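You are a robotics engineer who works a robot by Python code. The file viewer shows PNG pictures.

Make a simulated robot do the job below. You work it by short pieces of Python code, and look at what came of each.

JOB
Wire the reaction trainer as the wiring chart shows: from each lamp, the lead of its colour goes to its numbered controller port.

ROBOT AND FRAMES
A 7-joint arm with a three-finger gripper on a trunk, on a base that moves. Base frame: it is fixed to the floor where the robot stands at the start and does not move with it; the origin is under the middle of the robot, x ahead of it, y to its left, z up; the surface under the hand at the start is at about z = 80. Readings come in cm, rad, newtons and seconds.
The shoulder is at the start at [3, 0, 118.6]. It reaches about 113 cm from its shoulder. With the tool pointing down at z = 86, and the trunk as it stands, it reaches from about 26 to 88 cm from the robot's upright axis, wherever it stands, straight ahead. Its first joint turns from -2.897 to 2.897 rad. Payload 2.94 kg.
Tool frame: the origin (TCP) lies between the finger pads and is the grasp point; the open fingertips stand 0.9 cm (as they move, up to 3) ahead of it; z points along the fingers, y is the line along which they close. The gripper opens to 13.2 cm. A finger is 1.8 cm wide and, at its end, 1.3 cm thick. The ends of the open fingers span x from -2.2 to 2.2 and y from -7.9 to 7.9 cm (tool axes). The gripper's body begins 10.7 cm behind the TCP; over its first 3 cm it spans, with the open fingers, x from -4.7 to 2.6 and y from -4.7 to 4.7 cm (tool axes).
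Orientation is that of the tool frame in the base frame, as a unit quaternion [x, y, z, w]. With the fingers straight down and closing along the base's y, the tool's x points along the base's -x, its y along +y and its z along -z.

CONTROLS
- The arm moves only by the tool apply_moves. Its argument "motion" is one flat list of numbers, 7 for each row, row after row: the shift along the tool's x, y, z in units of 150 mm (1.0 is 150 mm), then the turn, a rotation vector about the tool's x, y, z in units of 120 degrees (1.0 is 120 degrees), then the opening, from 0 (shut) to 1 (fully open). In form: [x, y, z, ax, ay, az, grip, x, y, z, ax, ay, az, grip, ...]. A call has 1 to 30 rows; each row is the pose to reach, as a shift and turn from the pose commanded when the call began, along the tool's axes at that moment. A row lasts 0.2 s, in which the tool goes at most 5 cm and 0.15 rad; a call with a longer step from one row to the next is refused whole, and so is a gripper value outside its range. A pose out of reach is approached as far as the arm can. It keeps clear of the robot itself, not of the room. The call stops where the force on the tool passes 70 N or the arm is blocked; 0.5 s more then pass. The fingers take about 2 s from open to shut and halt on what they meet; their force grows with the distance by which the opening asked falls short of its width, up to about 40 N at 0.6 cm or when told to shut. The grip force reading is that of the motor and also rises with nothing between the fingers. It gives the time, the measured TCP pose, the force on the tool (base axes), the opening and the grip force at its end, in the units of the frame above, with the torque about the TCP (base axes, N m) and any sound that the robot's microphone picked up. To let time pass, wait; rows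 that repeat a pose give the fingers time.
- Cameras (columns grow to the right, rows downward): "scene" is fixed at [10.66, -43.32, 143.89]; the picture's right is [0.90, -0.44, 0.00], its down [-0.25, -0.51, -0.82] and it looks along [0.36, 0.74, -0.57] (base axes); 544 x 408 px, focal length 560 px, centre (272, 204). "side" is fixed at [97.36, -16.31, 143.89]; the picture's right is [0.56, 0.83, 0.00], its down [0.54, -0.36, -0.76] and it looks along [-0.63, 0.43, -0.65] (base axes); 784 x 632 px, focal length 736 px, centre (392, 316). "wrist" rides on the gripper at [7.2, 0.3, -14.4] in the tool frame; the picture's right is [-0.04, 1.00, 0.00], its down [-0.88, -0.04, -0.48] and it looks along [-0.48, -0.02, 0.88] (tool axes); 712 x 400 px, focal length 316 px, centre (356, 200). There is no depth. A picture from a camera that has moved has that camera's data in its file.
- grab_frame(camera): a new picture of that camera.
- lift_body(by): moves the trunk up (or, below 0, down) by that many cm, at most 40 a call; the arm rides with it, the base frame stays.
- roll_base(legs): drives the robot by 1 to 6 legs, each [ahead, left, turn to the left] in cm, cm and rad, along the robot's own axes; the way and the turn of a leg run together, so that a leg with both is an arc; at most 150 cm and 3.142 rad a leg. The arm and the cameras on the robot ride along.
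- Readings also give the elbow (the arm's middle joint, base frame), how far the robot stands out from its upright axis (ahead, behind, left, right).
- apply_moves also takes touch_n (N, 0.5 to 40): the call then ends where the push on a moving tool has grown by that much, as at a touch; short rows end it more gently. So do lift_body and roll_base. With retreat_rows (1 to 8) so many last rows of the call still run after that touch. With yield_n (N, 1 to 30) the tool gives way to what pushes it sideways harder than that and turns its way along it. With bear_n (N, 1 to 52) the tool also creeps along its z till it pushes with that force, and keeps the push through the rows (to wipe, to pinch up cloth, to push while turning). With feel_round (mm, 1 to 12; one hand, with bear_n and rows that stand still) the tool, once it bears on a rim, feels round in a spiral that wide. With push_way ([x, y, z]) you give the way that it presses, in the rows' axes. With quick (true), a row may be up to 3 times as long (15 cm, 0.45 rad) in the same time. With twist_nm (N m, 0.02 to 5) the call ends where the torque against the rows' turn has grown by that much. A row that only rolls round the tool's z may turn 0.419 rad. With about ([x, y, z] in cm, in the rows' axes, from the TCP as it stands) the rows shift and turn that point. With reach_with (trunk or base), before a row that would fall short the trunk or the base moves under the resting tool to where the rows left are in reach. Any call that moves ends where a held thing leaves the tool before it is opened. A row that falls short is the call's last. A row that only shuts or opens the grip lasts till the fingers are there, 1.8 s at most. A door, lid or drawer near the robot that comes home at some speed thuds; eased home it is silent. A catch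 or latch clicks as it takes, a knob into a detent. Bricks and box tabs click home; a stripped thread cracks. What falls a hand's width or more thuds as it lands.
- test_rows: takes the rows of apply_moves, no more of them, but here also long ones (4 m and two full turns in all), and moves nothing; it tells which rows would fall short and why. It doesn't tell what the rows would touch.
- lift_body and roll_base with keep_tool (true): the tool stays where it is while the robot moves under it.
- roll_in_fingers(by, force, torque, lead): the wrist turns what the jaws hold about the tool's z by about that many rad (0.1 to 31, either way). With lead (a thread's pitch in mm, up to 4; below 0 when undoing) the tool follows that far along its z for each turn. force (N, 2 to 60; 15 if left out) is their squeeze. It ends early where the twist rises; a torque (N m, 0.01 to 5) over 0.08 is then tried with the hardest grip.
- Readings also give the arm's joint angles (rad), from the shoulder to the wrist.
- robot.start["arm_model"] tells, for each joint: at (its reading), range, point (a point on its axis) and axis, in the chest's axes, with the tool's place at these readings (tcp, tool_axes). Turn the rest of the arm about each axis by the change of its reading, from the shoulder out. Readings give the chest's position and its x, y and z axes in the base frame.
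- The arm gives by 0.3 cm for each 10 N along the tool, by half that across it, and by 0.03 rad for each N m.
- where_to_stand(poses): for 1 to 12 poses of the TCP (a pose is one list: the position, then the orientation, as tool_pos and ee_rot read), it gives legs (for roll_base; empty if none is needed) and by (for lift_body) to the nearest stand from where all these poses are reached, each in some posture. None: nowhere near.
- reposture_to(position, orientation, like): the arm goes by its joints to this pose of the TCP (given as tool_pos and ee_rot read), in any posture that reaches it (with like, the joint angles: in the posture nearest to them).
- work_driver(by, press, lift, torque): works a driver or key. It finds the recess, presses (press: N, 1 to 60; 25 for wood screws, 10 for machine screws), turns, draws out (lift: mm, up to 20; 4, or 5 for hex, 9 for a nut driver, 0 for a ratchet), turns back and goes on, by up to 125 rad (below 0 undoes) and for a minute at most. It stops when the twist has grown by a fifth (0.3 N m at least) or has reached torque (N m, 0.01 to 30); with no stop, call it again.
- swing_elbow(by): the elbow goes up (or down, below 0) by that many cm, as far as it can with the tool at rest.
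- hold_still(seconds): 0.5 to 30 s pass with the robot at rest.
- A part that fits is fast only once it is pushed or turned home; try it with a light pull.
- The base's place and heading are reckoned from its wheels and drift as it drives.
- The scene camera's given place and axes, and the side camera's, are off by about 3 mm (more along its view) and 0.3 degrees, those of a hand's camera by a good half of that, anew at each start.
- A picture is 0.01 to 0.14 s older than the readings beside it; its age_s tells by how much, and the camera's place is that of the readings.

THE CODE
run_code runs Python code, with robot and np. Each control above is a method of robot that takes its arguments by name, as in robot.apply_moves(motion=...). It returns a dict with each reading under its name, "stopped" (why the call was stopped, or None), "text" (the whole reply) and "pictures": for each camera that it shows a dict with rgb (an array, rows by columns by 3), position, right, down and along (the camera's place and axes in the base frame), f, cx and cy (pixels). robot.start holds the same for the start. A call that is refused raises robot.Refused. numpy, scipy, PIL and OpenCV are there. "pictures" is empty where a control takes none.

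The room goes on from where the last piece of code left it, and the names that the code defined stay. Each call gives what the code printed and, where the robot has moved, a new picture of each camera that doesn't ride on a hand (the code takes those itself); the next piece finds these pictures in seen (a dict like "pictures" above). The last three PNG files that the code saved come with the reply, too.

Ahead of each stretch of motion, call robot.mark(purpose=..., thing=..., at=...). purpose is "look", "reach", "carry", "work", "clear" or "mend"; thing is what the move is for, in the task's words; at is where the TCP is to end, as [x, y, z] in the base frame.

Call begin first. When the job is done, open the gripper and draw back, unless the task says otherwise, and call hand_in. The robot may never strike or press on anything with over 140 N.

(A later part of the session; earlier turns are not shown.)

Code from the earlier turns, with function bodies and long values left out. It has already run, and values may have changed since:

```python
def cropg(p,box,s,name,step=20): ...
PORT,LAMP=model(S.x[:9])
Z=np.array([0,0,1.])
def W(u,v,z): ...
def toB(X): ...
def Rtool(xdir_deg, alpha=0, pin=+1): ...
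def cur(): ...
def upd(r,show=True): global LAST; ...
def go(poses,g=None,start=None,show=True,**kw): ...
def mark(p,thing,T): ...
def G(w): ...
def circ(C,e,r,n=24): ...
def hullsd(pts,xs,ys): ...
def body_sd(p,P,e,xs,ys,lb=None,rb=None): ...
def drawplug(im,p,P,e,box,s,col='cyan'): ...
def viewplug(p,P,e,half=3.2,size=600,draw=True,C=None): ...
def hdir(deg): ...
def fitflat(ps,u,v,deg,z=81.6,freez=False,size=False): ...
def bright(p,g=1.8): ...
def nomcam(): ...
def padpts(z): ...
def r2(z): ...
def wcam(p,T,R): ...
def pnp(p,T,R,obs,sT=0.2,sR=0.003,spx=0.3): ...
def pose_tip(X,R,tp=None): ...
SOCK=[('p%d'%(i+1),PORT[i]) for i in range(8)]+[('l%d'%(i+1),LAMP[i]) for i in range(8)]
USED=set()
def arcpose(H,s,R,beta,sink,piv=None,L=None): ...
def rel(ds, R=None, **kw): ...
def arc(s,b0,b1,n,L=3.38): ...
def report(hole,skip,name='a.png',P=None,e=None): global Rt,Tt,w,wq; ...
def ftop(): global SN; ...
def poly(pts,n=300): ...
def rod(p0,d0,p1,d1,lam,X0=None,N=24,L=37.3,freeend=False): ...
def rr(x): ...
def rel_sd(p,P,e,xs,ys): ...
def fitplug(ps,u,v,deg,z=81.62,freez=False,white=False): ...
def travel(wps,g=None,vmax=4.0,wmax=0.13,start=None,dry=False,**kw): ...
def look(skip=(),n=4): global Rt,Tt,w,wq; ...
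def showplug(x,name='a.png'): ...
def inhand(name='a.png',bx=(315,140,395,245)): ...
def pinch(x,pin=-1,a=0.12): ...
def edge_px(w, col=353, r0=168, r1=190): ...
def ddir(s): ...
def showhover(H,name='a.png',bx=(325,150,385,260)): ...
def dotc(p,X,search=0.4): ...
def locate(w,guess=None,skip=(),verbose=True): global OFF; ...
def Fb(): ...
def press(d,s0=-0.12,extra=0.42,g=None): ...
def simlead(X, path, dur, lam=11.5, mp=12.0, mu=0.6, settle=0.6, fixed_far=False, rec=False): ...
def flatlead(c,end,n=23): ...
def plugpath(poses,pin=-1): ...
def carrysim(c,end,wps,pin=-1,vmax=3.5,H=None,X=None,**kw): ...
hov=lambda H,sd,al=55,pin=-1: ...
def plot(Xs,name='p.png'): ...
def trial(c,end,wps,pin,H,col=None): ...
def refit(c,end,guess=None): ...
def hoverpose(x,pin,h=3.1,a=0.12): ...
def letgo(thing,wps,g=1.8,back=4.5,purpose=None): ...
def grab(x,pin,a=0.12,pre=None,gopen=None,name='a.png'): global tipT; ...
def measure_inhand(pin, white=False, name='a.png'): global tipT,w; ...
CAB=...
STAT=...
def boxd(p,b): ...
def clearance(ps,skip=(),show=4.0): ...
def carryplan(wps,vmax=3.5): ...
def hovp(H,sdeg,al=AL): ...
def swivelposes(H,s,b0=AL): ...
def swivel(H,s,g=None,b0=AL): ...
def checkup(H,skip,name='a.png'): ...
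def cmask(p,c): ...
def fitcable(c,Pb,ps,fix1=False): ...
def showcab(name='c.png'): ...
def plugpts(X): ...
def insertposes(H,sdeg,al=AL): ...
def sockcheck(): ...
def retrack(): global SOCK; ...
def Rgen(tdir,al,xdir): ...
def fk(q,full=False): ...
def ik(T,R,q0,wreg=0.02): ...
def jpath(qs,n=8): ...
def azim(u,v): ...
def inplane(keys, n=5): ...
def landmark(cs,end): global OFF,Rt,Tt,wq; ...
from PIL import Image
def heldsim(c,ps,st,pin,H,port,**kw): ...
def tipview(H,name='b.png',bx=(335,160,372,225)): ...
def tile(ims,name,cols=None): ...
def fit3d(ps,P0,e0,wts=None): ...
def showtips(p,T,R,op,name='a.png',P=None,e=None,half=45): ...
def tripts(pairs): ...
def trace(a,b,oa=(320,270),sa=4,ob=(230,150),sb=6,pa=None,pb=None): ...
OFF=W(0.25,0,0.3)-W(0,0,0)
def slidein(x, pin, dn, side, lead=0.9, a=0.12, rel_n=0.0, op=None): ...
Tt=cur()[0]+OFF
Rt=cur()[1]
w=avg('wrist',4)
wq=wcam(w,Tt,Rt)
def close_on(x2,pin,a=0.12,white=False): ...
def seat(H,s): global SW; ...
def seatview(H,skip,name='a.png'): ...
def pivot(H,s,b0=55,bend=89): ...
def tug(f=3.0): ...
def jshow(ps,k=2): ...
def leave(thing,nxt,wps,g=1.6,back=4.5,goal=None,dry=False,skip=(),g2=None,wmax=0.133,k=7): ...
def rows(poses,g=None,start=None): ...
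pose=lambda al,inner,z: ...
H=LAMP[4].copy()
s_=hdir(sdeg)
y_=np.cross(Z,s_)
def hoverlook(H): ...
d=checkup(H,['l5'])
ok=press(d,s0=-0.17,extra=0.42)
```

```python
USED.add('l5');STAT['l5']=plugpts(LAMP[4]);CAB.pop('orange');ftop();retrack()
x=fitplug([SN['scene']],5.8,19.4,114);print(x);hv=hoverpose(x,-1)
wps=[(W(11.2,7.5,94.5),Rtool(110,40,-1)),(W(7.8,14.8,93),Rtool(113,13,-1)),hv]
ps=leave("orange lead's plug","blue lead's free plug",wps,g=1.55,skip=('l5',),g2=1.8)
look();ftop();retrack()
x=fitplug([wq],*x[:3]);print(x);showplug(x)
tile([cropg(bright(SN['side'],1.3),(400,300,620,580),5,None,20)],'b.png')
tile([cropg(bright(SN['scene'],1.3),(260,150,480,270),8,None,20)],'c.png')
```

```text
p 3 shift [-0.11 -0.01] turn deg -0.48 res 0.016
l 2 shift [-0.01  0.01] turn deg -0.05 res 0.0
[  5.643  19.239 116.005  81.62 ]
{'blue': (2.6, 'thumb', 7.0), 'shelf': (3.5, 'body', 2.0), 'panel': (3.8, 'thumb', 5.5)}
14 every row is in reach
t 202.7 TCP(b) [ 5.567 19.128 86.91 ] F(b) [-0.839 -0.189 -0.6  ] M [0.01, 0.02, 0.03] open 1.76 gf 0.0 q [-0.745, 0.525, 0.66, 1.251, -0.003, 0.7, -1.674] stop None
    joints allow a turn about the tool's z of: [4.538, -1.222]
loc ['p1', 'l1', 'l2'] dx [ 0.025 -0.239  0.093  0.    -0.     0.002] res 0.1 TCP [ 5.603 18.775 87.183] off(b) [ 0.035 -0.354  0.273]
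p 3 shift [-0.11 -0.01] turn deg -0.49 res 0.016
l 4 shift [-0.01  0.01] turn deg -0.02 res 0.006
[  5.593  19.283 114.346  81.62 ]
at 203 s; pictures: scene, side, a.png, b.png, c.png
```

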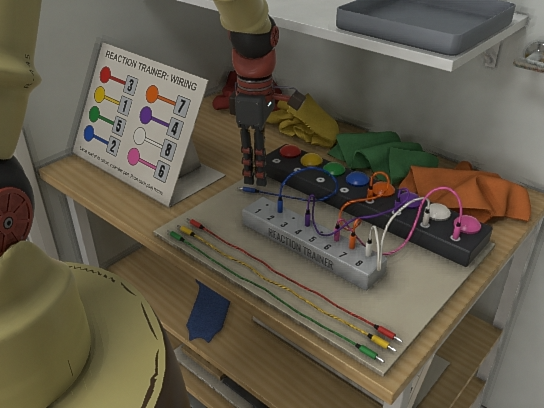

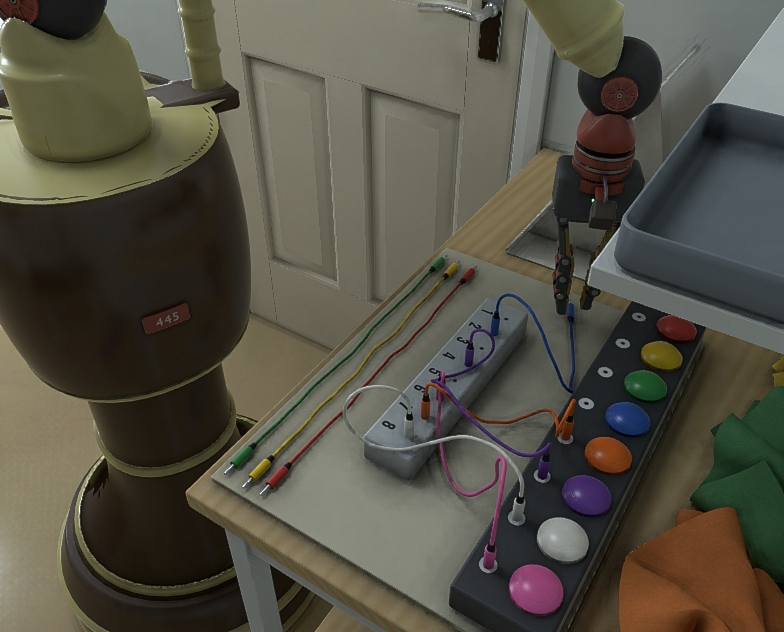

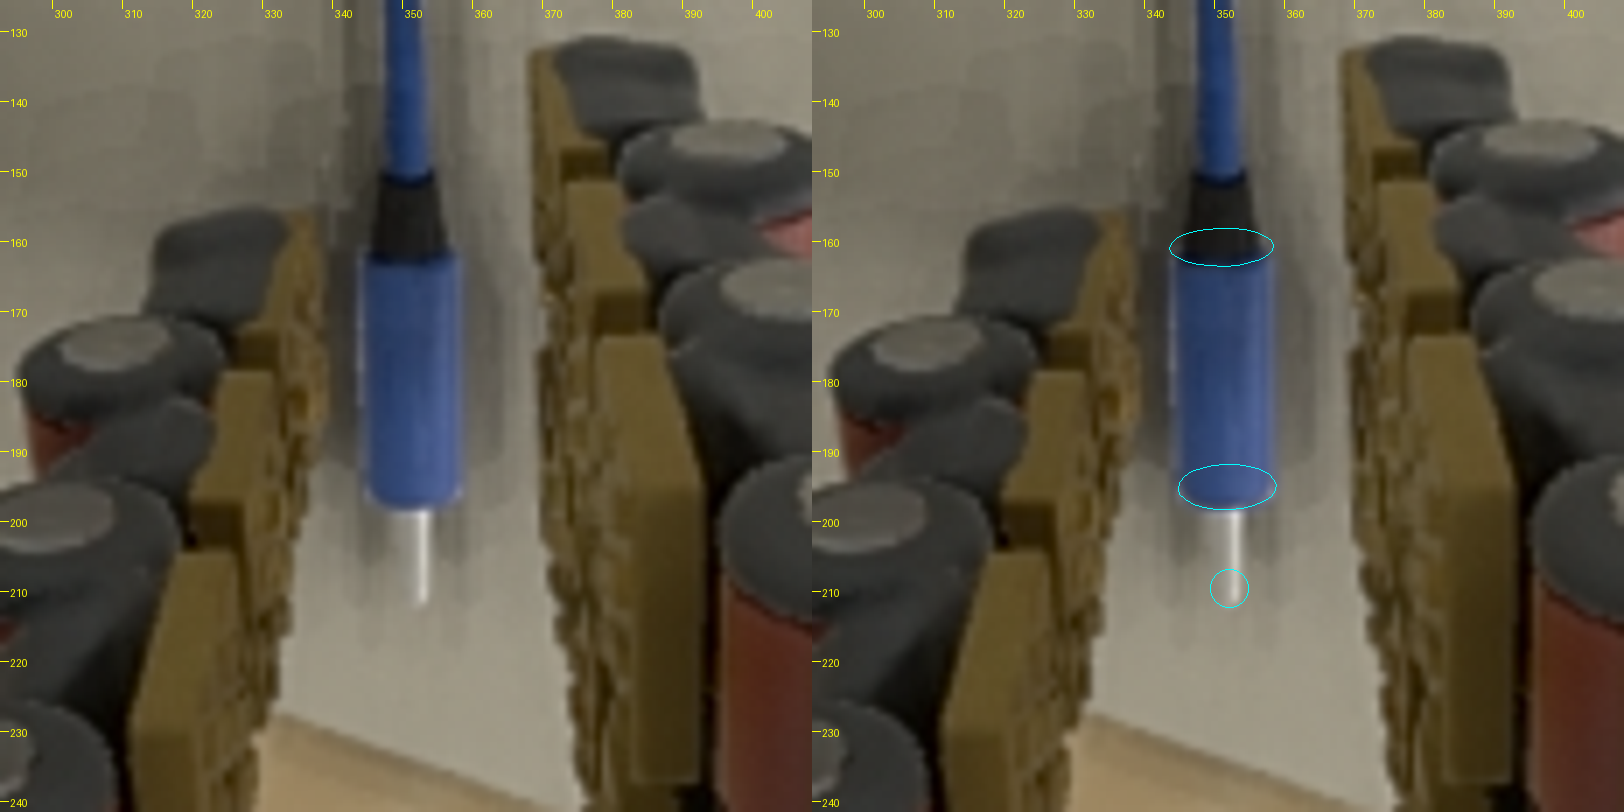

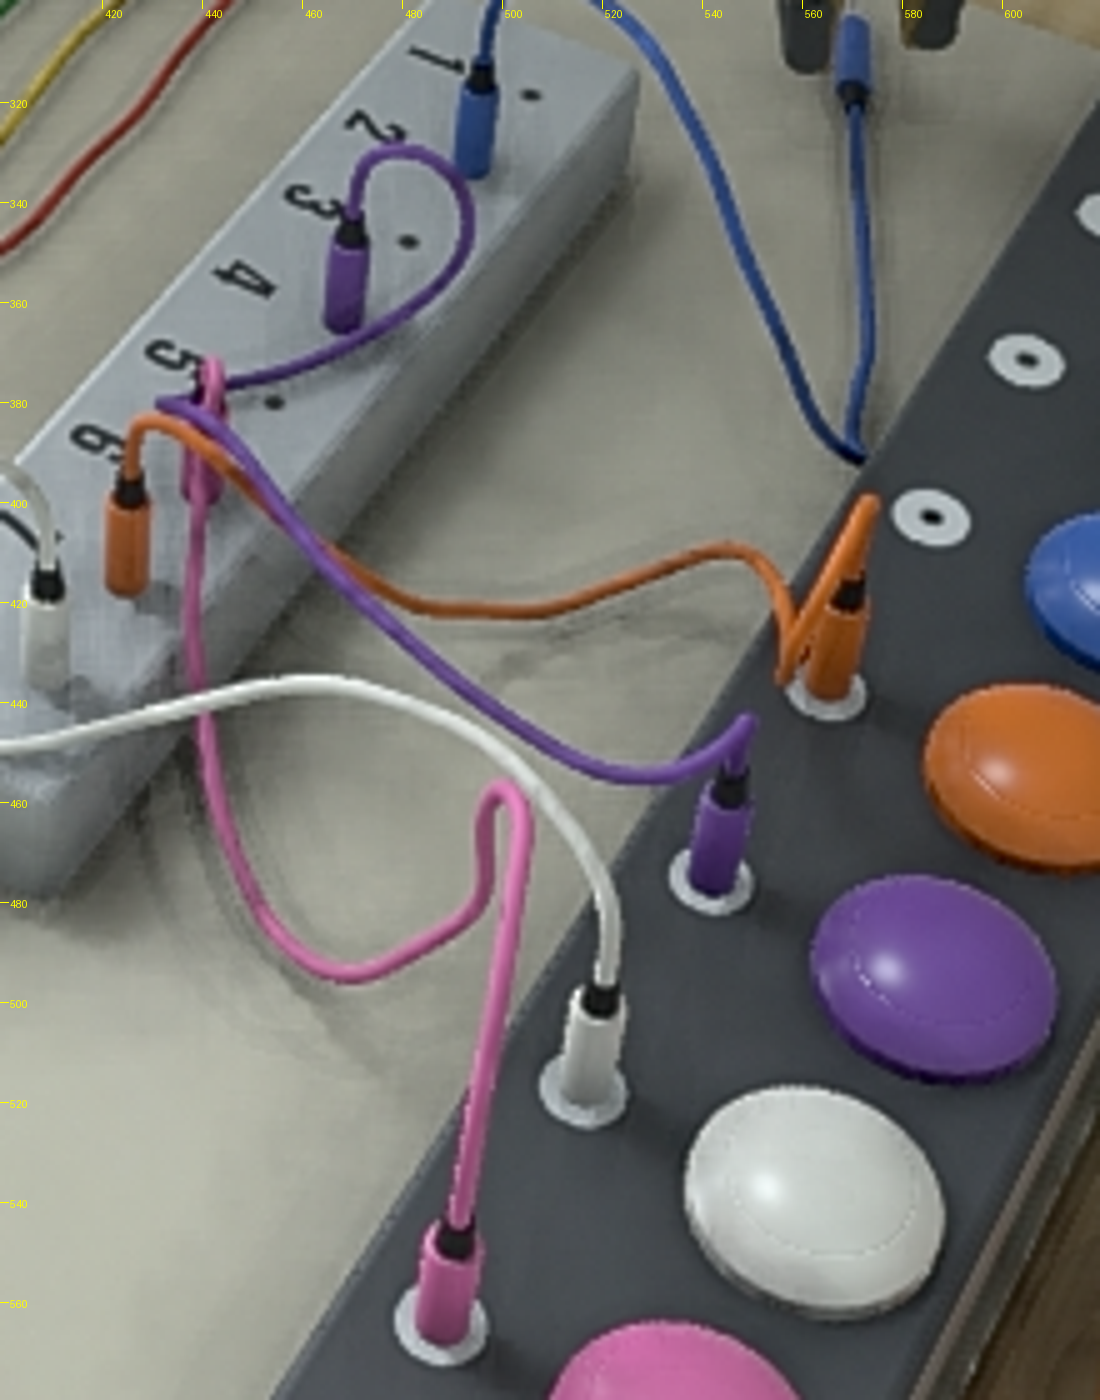

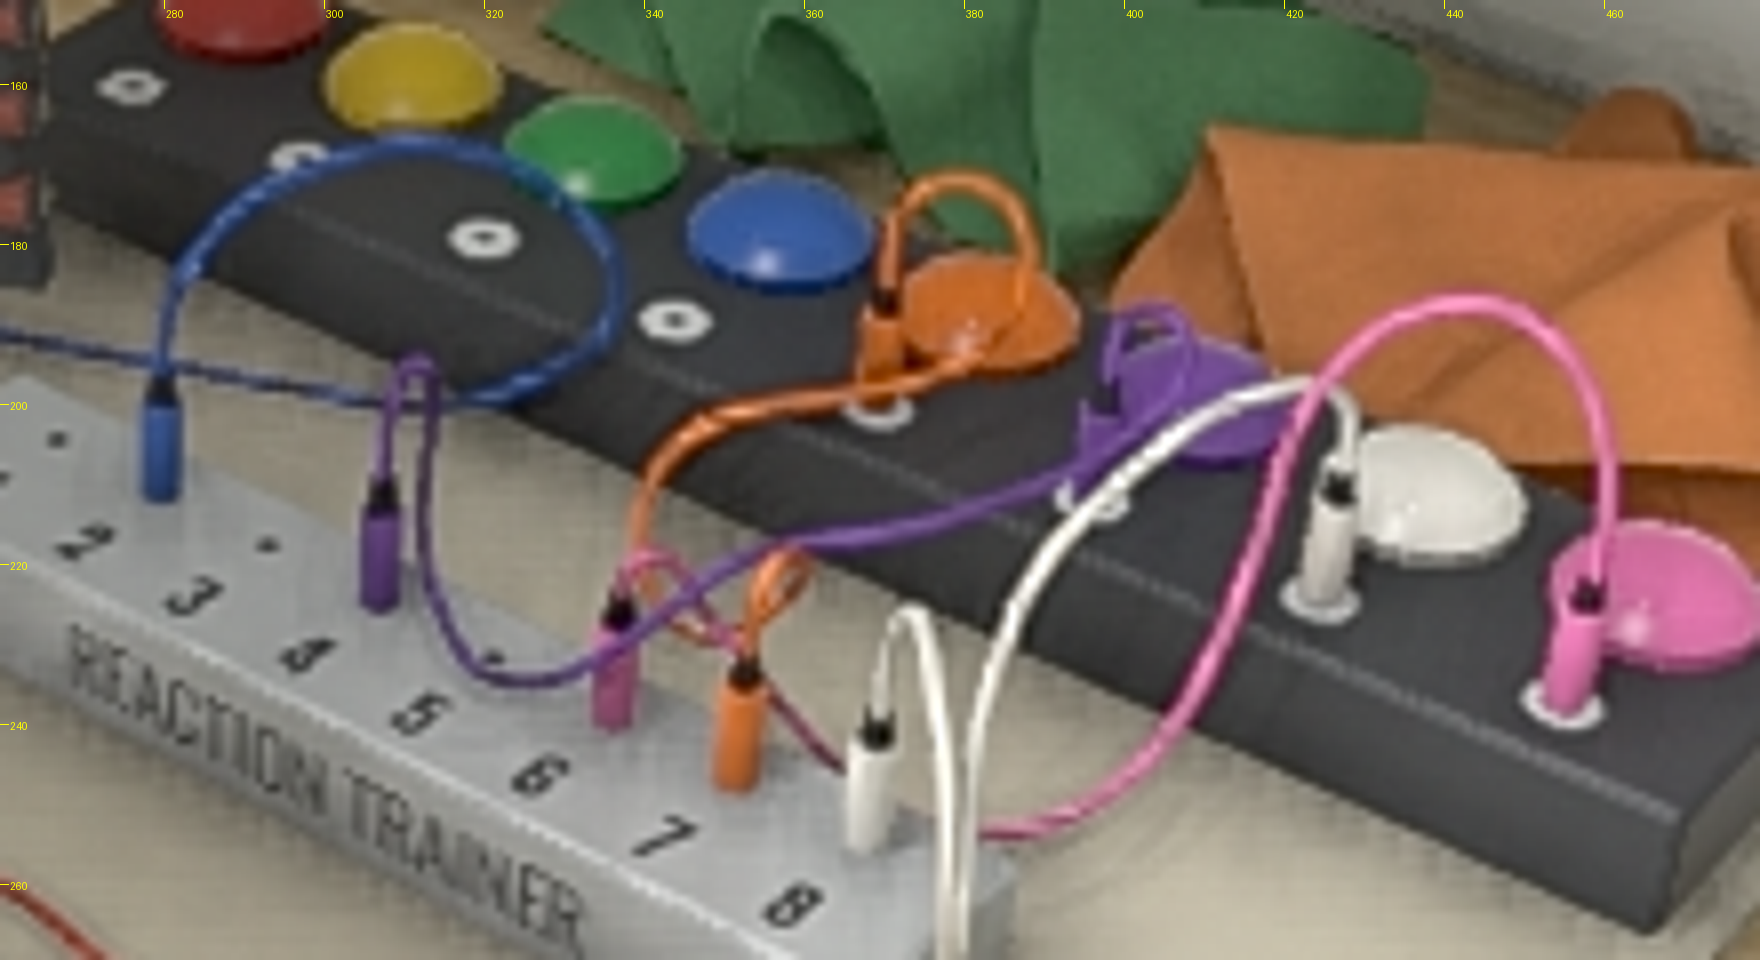

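```python
CAB['orange']=trace([(130,480),(135,430),(160,420),(230,465),(320,550),(400,603),(500,613),(620,580),(730,550),(775,590),(788,675),(820,600),(870,500),(860,540),(850,585)],
 [(745,660),(760,580),(795,552),(805,580),(755,625),(700,635),(648,595),(640,520),(680,440),(760,405),(900,385),(990,340),(1028,260),(1000,195),(950,178),(900,215),(886,290)],oa=(400,300),sa=5,ob=(260,150),sb=8)
CAB['purple']=trace([(352,220),(362,165),(400,150),(450,175),(467,230),(440,295),(350,345),(240,382),(160,402),(215,420),(290,510),(380,620),(480,710),(590,770),(680,770),(735,735),(745,718),(735,775)],
 [(384,482),(392,400),(415,358),(432,400),(424,520),(445,620),(500,680),(580,665),(680,605),(770,550),(860,538),(960,515),(1080,460),(1160,405),(1185,345),(1150,305),(1115,335),(1108,385)],oa=(400,300),sa=5,ob=(260,150),sb=8)
print([tuple(a.round(1).tolist()) for a in CAB['purple'][6:22]])
r=grab(x,-1,a=0.14);measure_inhand(-1)
H=LAMP[3].copy()
for sd in(100,110,120,130,140):
    print(sd,end=' ');clearance(insertposes(H,sd),show=5.0,skip=('blue',))
```

```text
len 36.3 err 0.11
len 36.0 err 0.12
[(2.3, 2.1, 87.6), (2.1, 1.9, 86.7), (1.7, 1.7, 85.9), (1.1, 1.1, 85.4), (0.5, 0.5, 85.1), (-0.0, -0.3, 85.0), (-0.5, -1.1, 85.0), (-0.9, -1.9, 85.2), (-1.2, -2.7, 85.5), (-1.3, -3.5, 85.9), (-1.3, -4.3, 86.5), (-1.1, -4.9, 87.1), (-0.8, -5.6, 87.7), (-0.2, -6.1, 88.2), (0.6, -6.3, 88.6), (1.5, -6.5, 88.7)]
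t 205.1 TCP(b) [ 5.791 19.555 83.83 ] F(b) [ 1.581 -0.884  1.5  ] M [0.01, -0.03, 0.0] open 1.02 gf 26.2 q [-0.754, 0.583, 0.668, 1.22, -0.003, 0.667, -1.641] stop None
    joints allow a turn about the tool's z of: [4.538, -1.222]
a 0.09081945387124943 tipT [-3.891 -0.06   2.4  ]
100 {'orange': (1.5, 'fing', 0.0), 'shelf': (2.9, 'arm', 0.0), 'chart': (1.2, 'arm', 5.0), 'panel': (0.3, 'fing', 5.0), 'l5': (2.0, 'fing', 1.0)}
110 {'orange': (1.2, 'fing', 0.0), 'chart': (-0.5, 'arm', 5.0), 'panel': (0.3, 'fing', 5.0), 'l5': (1.8, 'fing', 1.0)}
120 {'orange': (1.3, 'fing', 0.0), 'chart': (1.5, 'arm', 5.0), 'panel': (0.3, 'fing', 5.0), 'l5': (1.8, 'fing', 1.0)}
130 {'orange': (1.9, 'fing', 0.0), 'chart': (4.9, 'arm', 5.0), 'panel': (0.3, 'fing', 5.0), 'p2': (3.6, 'body', 5.0), 'l5': (2.0, 'fing', 1.0)}
140 {'purple': (4.6, 'pf2', 5.0), 'orange': (2.5, 'fing', 0.0), 'panel': (0.3, 'fing', 5.0), 'p2': (2.7, 'body', 5.0), 'l5': (2.3, 'fing', 1.0)}
at 205 s; pictures: scene, side, a.png
```

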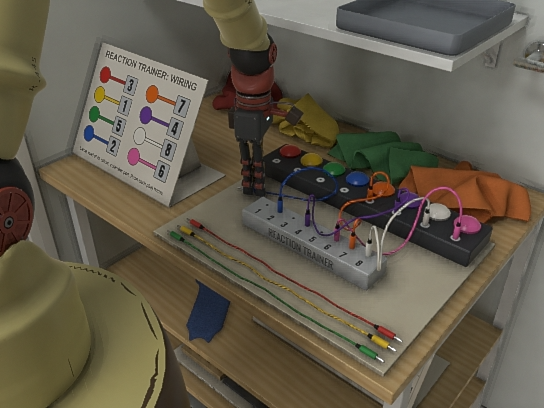

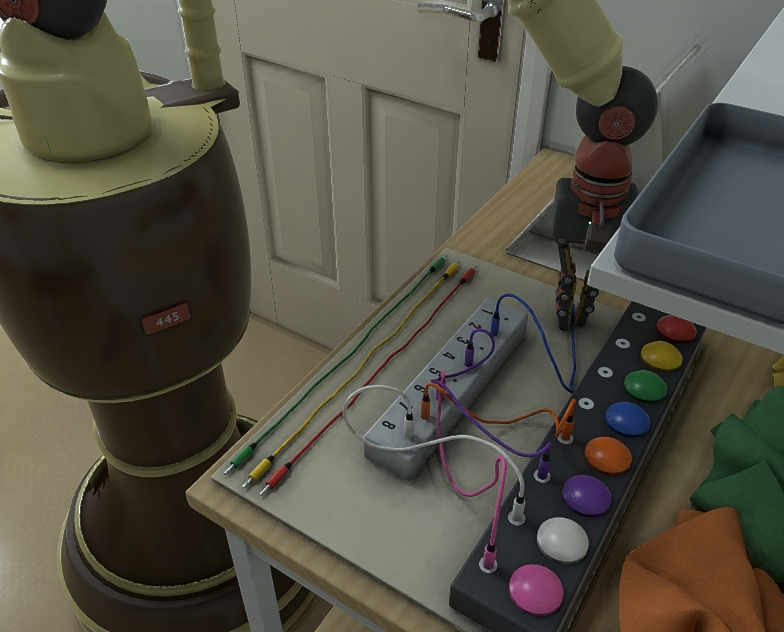

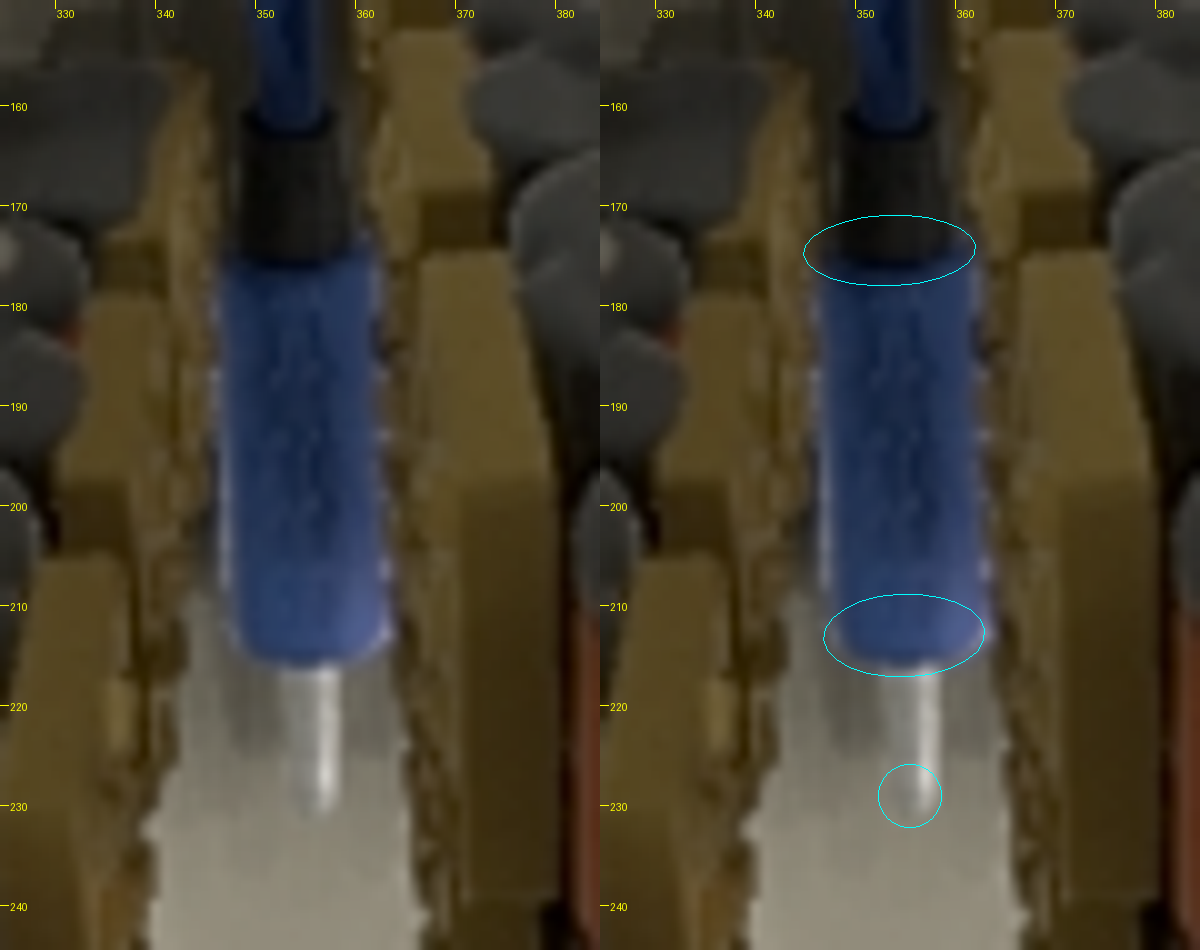

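```python
tipT=np.array([-3.87,-0.05,2.4]);sdeg=133;s_=hdir(sdeg);y_=np.cross(Z,s_);hp=hovp(H,sdeg);hp=(hp[0]+Z*0.35,hp[1])
wps=[(W(7.2,15,95),Rtool(122,14,-1)),(W(10.5,6.5,98.5),Rtool(132,38,-1)),(W(13.3,3.0,94.5),Rtool(133,54,-1))]
ps,st_=carryplan(wps+[hp]);ps=ps[:-1]+[((ps[-2][0]+3*ps[-1][0])/4,ps[-1][1]),ps[-1]];clearance(ps,show=5,skip=('blue',));jshow(ps,4)
t=robot.test_rows(motion=rows(ps+insertposes(H,sdeg)[1:],start=st_))['text'];print(len(ps),t)
if t.startswith('every'):
    mark('carry',"blue lead's plug to the blue lamp",hp[0]);r=go(ps,start=st_);hoverlook(H)
```

```text
{'orange': (2.2, 'fing', 13.0), 'shelf': (4.1, 'cam', 5.0), 'chart': (4.7, 'body', 2.0), 'panel': (2.3, 'fing', 13.0), 'l5': (2.3, 'fing', 13.0)}
[ 5.8 19.2 85.2] [-0.75  0.58  0.66  1.22  0.    0.69 -1.65]
[ 7.4 14.5 95.4] [-0.78  0.39  0.65  1.3  -0.38  0.78 -1.49]
[11.2  5.5 98.2] [-0.78  0.26  0.85  1.32 -1.11  0.77 -1.07]
[13.9  2.6 90.8] [-0.78  0.41  1.01  1.14 -1.49  0.87 -0.72]
[14.   2.6 90.5] [-0.78  0.42  1.01  1.14 -1.49  0.87 -0.72]
14 every row is in reach
t 208.4 TCP(b) [14.026  2.905 89.87 ] F(b) [-0.839 -0.189 -0.8  ] M [-0.03, 0.0, -0.01] open 1.02 gf 25.9 q [-0.784, 0.433, 0.981, 1.178, -1.511, 0.869, -0.682] stop None
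    joints allow a turn about the tool's z of: [4.014, -2.443]
loc ['p5', 'l4'] dx [-0.217  0.185 -0.068  0.     0.001  0.   ] res 0.08 TCP [13.934  2.806 90.076] off(b) [-0.093 -0.098  0.206]
tip-hole [-0.25, -0.11, 0.83]
at 208 s; pictures: scene, side, a.png, w.png
```

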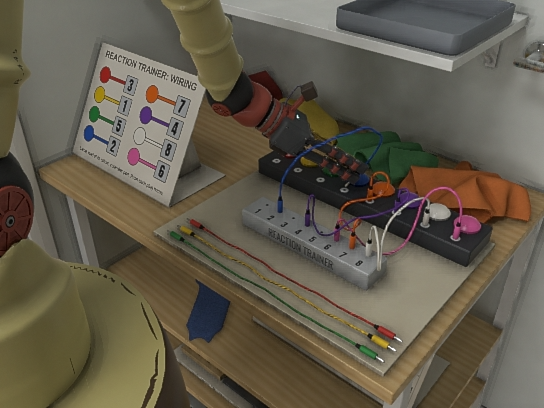

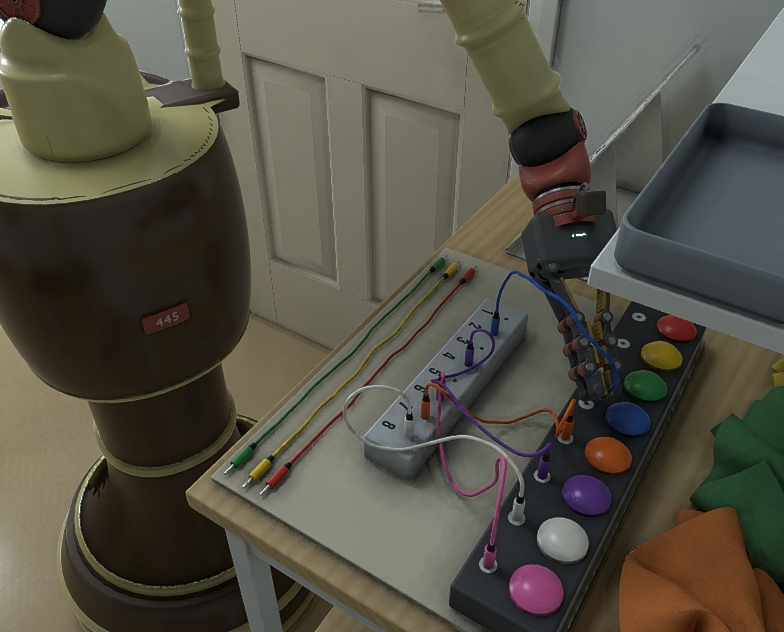

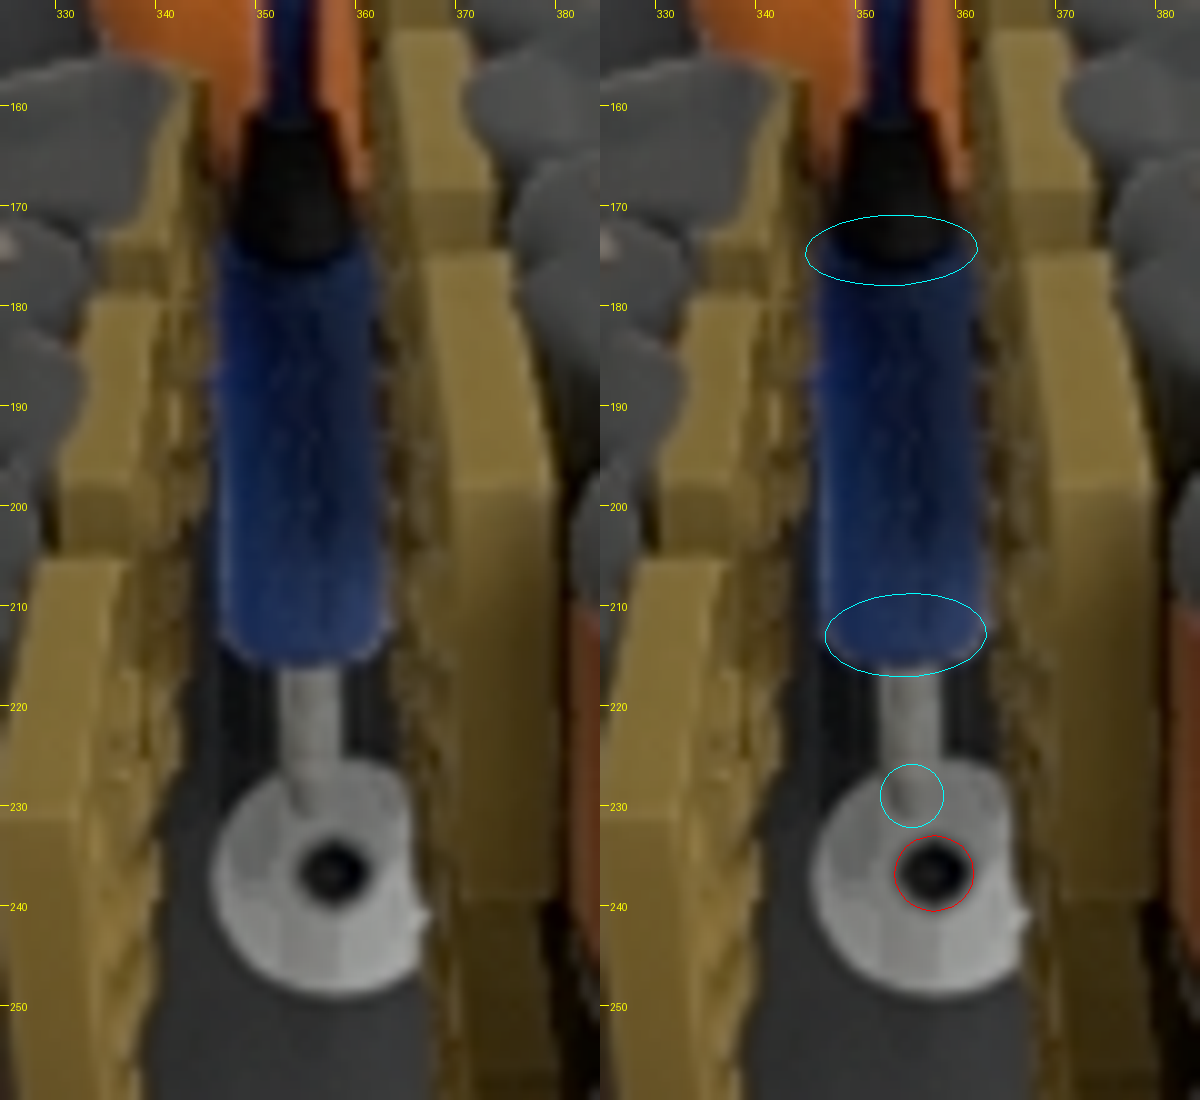

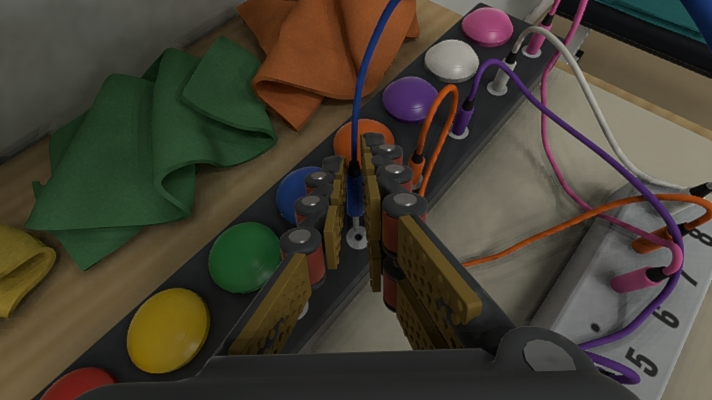

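```python
mark('work',"blue lead's plug into the blue lamp",insertposes(H,sdeg)[-1][0])
r=seat(H-y_*0.03,s_);seatview(H,['l4'])
```

```text
t 209.6 TCP(b) [13.538  3.034 89.13 ] F(b) [ 1.8   -0.108  1.7  ] M [0.03, -0.08, 0.02] open 1.02 gf 25.6 q [-0.789, 0.431, 1.014, 1.15, -1.513, 0.873, -0.675] stop None
    joints allow a turn about the tool's z of: [4.014, -2.443]
loc ['p5'] dx [ 0.145  0.1   -0.094  0.001 -0.001  0.   ] res 0.03 TCP [13.618  2.972 89.241] off(b) [ 0.08  -0.063  0.111]
tip-hole [0.08, 0.0, -0.01]
at 210 s; pictures: scene, side, a.png
```

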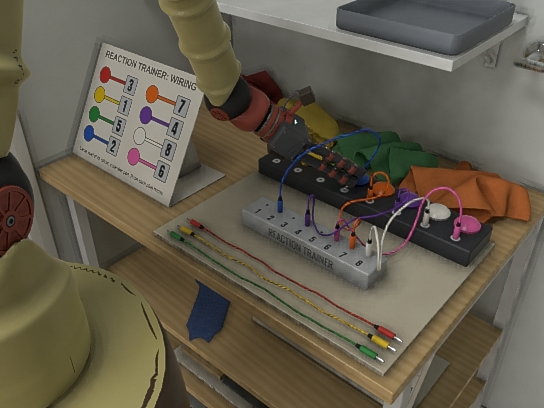

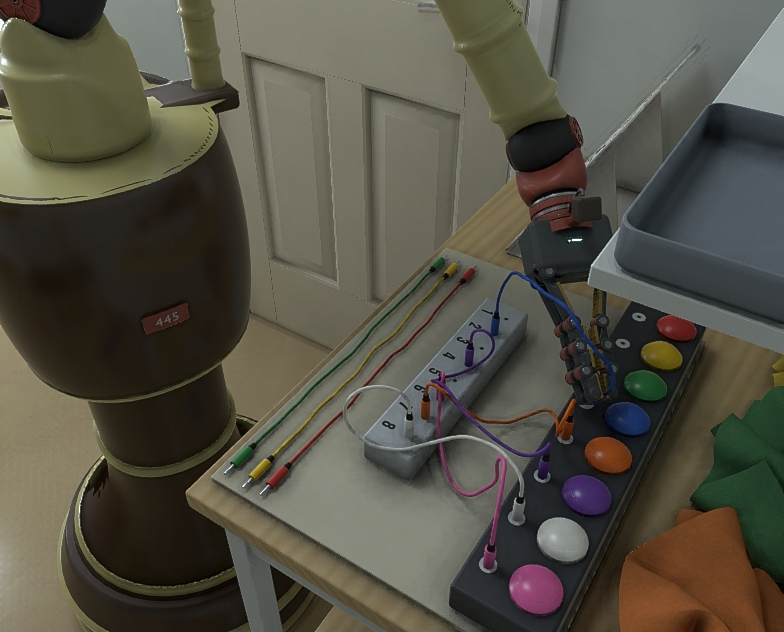

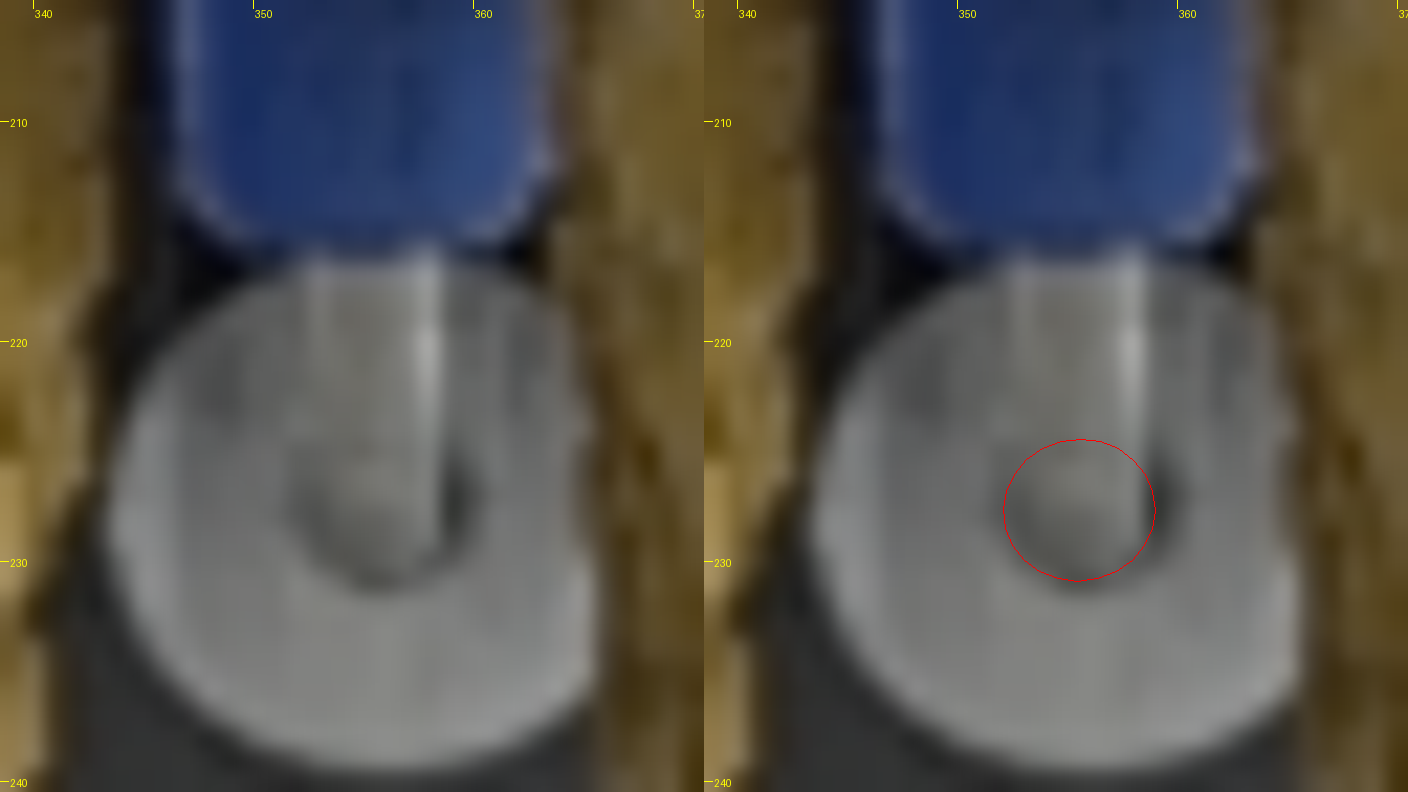

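```python
r=rel([-s_*0.08-Z*0.06,-s_*0.1-Z*0.16+y_*0.01,-s_*0.09-Z*0.22+y_*0.01],touch_n=8);seatview(H,['l4'])
```

```text
t 210.4 TCP(b) [13.719  3.154 89.05 ] F(b) [ 1.211 -2.79   2.8  ] M [-0.03, -0.07, -0.01] open 1.02 gf 26.1 q [-0.789, 0.436, 1.012, 1.147, -1.513, 0.874, -0.675] stop None
    joints allow a turn about the tool's z of: [4.014, -2.443]
loc ['p5'] dx [-0.01  -0.117  0.079 -0.001  0.     0.   ] res 0.02 TCP [13.744  2.987 89.24 ] off(b) [ 0.025 -0.167  0.19 ]
tip-hole [-0.0, -0.09, -0.01]
at 211 s; pictures: scene, side, a.png
```

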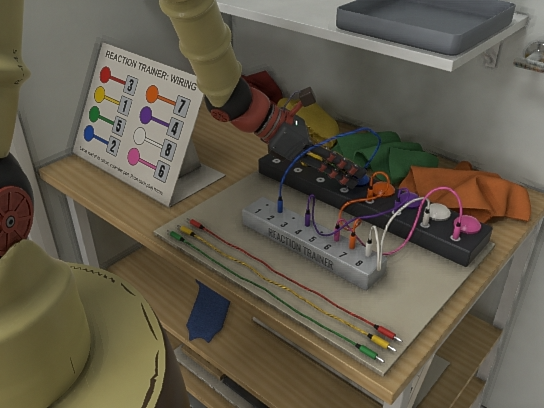

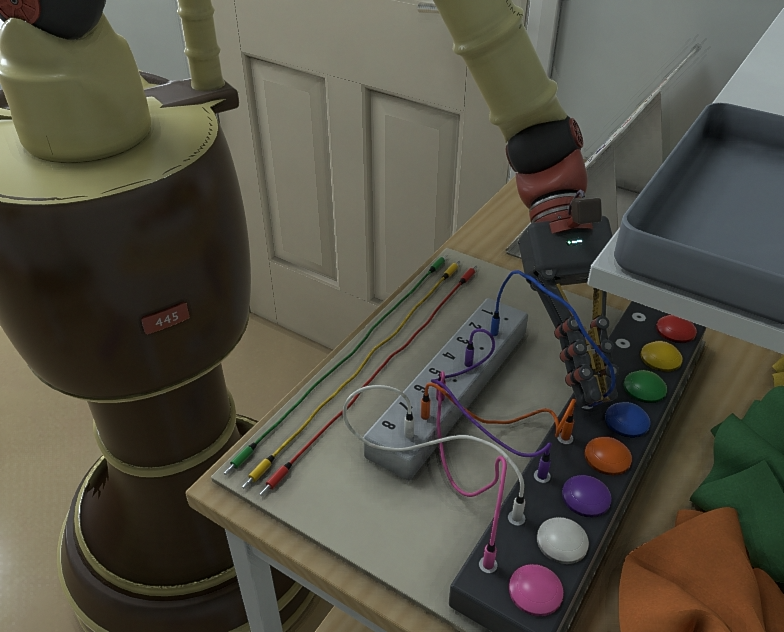

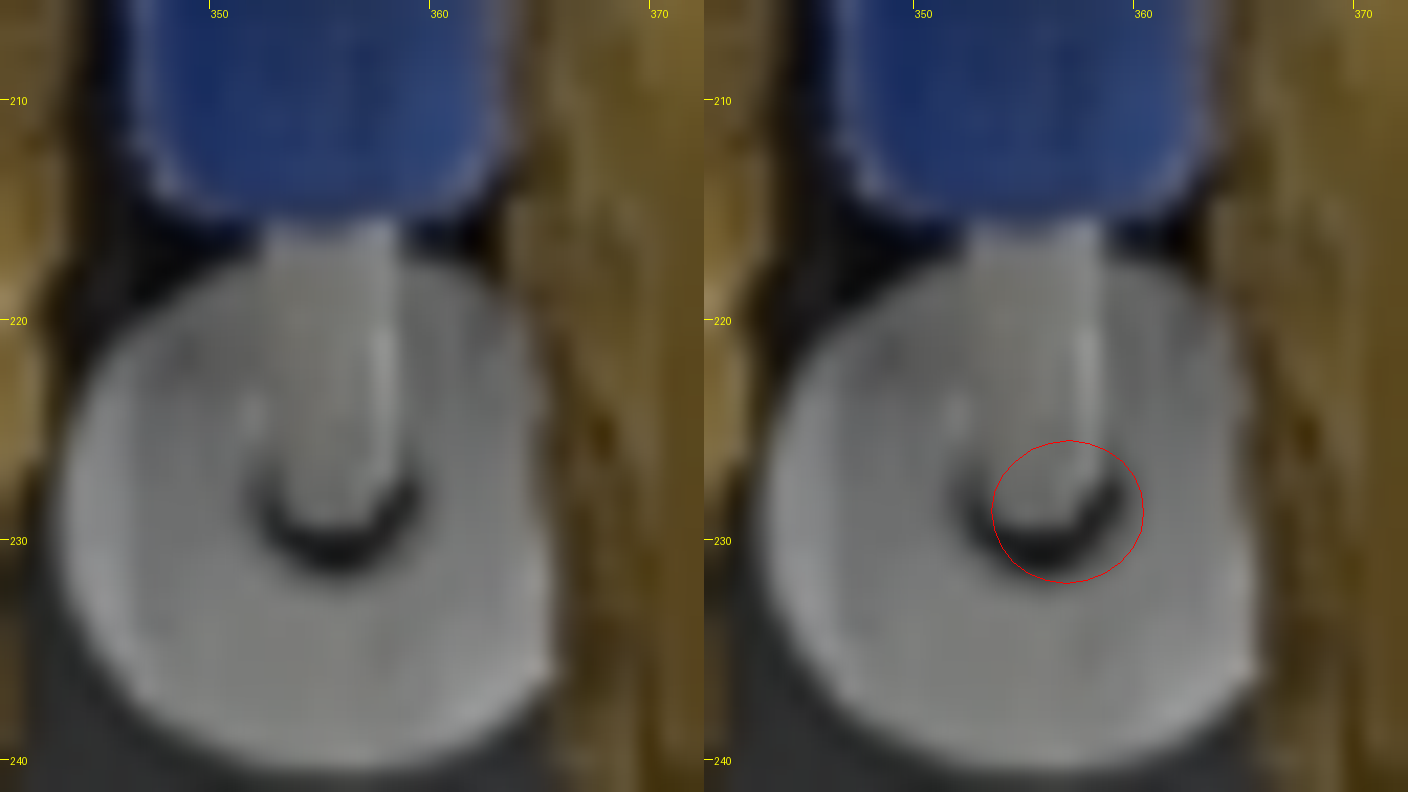

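```python
ALLS=[n for n,_ in SOCK]
def seated(H,dz=-0.09):
    global Tt,Rt,OFF
    Rt=cur()[1];Tt=H+Z*dz-Rt@tipT;OFF=Tt-cur()[0];print('off',toB(Tt)-toB(cur()[0]))
seated(H);r=pivot(H+Z*0.02,s_);d=checkup(H,ALLS)
```

```text
off [-0.044 -0.228  0.11 ]
t 212.6 TCP(b) [12.504  4.339 88.96 ] F(b) [ 1.163 -1.359  1.4  ] M [-0.05, -0.14, 0.0] open 0.98 gf 26.7 q [-0.819, 0.426, 1.021, 1.161, -1.501, 0.894, -0.658] stop None
    joints allow a turn about the tool's z of: [4.014, -2.443]
no sockets
pivot-hole s,y,z -0.25 0.1 2.59 home z 1.99
at 213 s; pictures: scene, side, a.png
```

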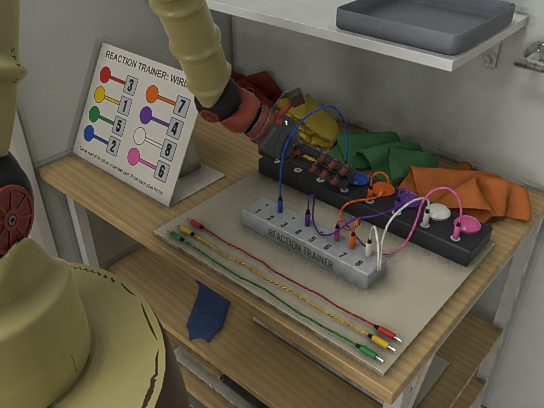

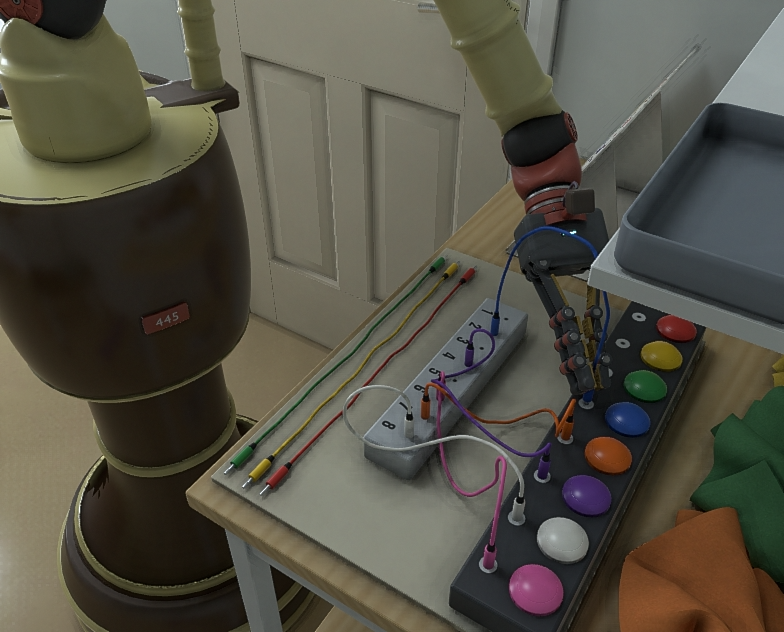

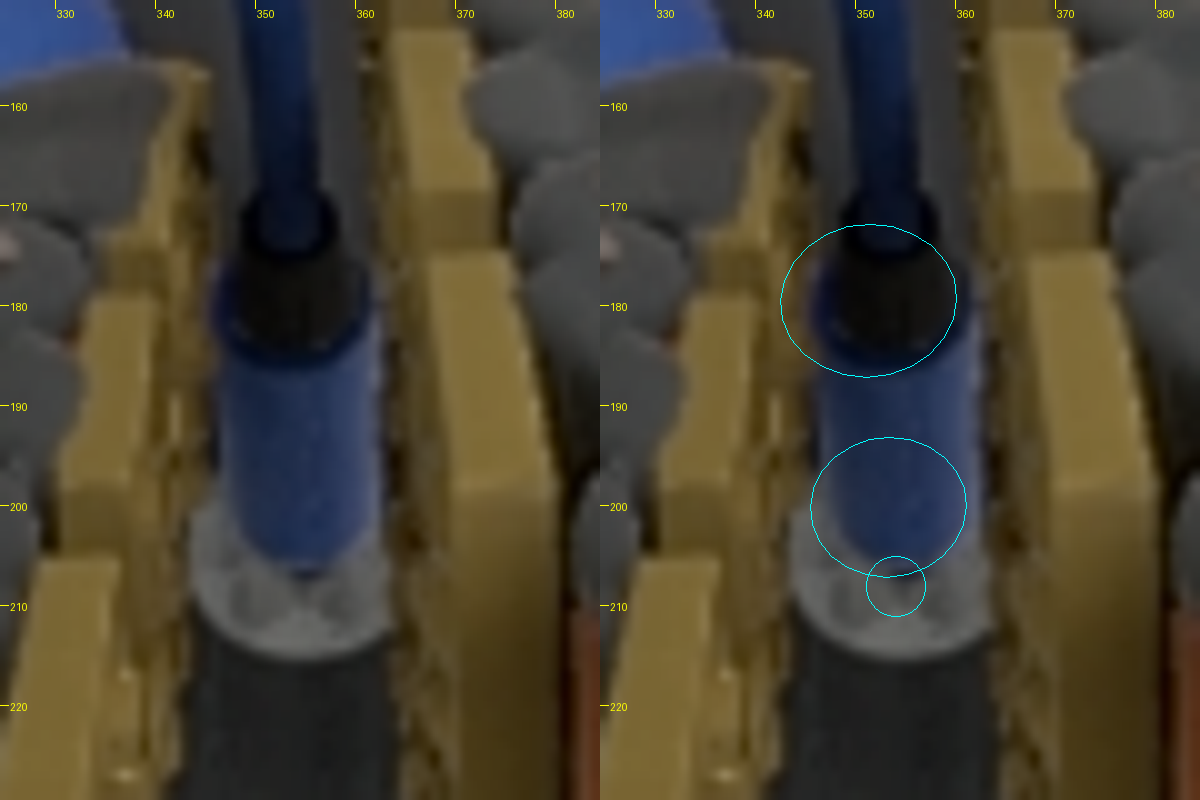

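```python
d=-s_*0.15+y_*0.02+Z*2.65
ok=press(d,s0=-0.12,extra=0.42)
if ok: tug(3.5)
ftop();retrack()
tile([cropg(bright(SN['side'],1.3),(400,200,640,450),5,None,20)],'b.png')
tile([cropg(bright(SN['scene'],1.3),(240,90,420,250),8,None,20)],'c.png')
```

```text
lat 0.01034042920006099 -0.019314836371494584 dz 0.9708000000000001
t 214.6 TCP(b) [12.624  4.418 88.31 ] F(b) [ 0.76  -2.057  9.5  ] M [-0.13, -0.17, -0.01] open 0.98 gf 26.2 q [-0.82, 0.445, 1.021, 1.148, -1.506, 0.897, -0.649] stop None
    mean force: [1.71, -1.52, 9.49]
    joints allow a turn about the tool's z of: [3.84, -2.443]
    heard: snap
t 215.9 TCP(b) [12.648  4.398 88.32 ] F(b) [ 1.876 -1.985 -1.1  ] M [-0.05, -0.07, 0.02] open 0.98 gf 25.6 q [-0.819, 0.438, 1.021, 1.155, -1.503, 0.892, -0.653] stop None
    mean force: [2.35, -1.32, -0.74]
    joints allow a turn about the tool's z of: [3.84, -2.443]
pull -0.74
t 217.0 TCP(b) [12.621  4.409 88.33 ] F(b) [ 4.101 -3.141 -7.5  ] M [0.0, -0.04, -0.02] open 0.98 gf 25.3 q [-0.819, 0.426, 1.037, 1.147, -1.497, 0.89, -0.658] stop None
    mean force: [3.67, -0.92, -6.91]
    joints allow a turn about the tool's z of: [4.014, -2.443]
pull -6.91
p 3 shift [-0.12 -0.01] turn deg -0.47 res 0.018
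l 2 shift [-0.04  0.01] turn deg -0.11 res 0.004
at 217 s; pictures: scene, side, b.png, c.png
```

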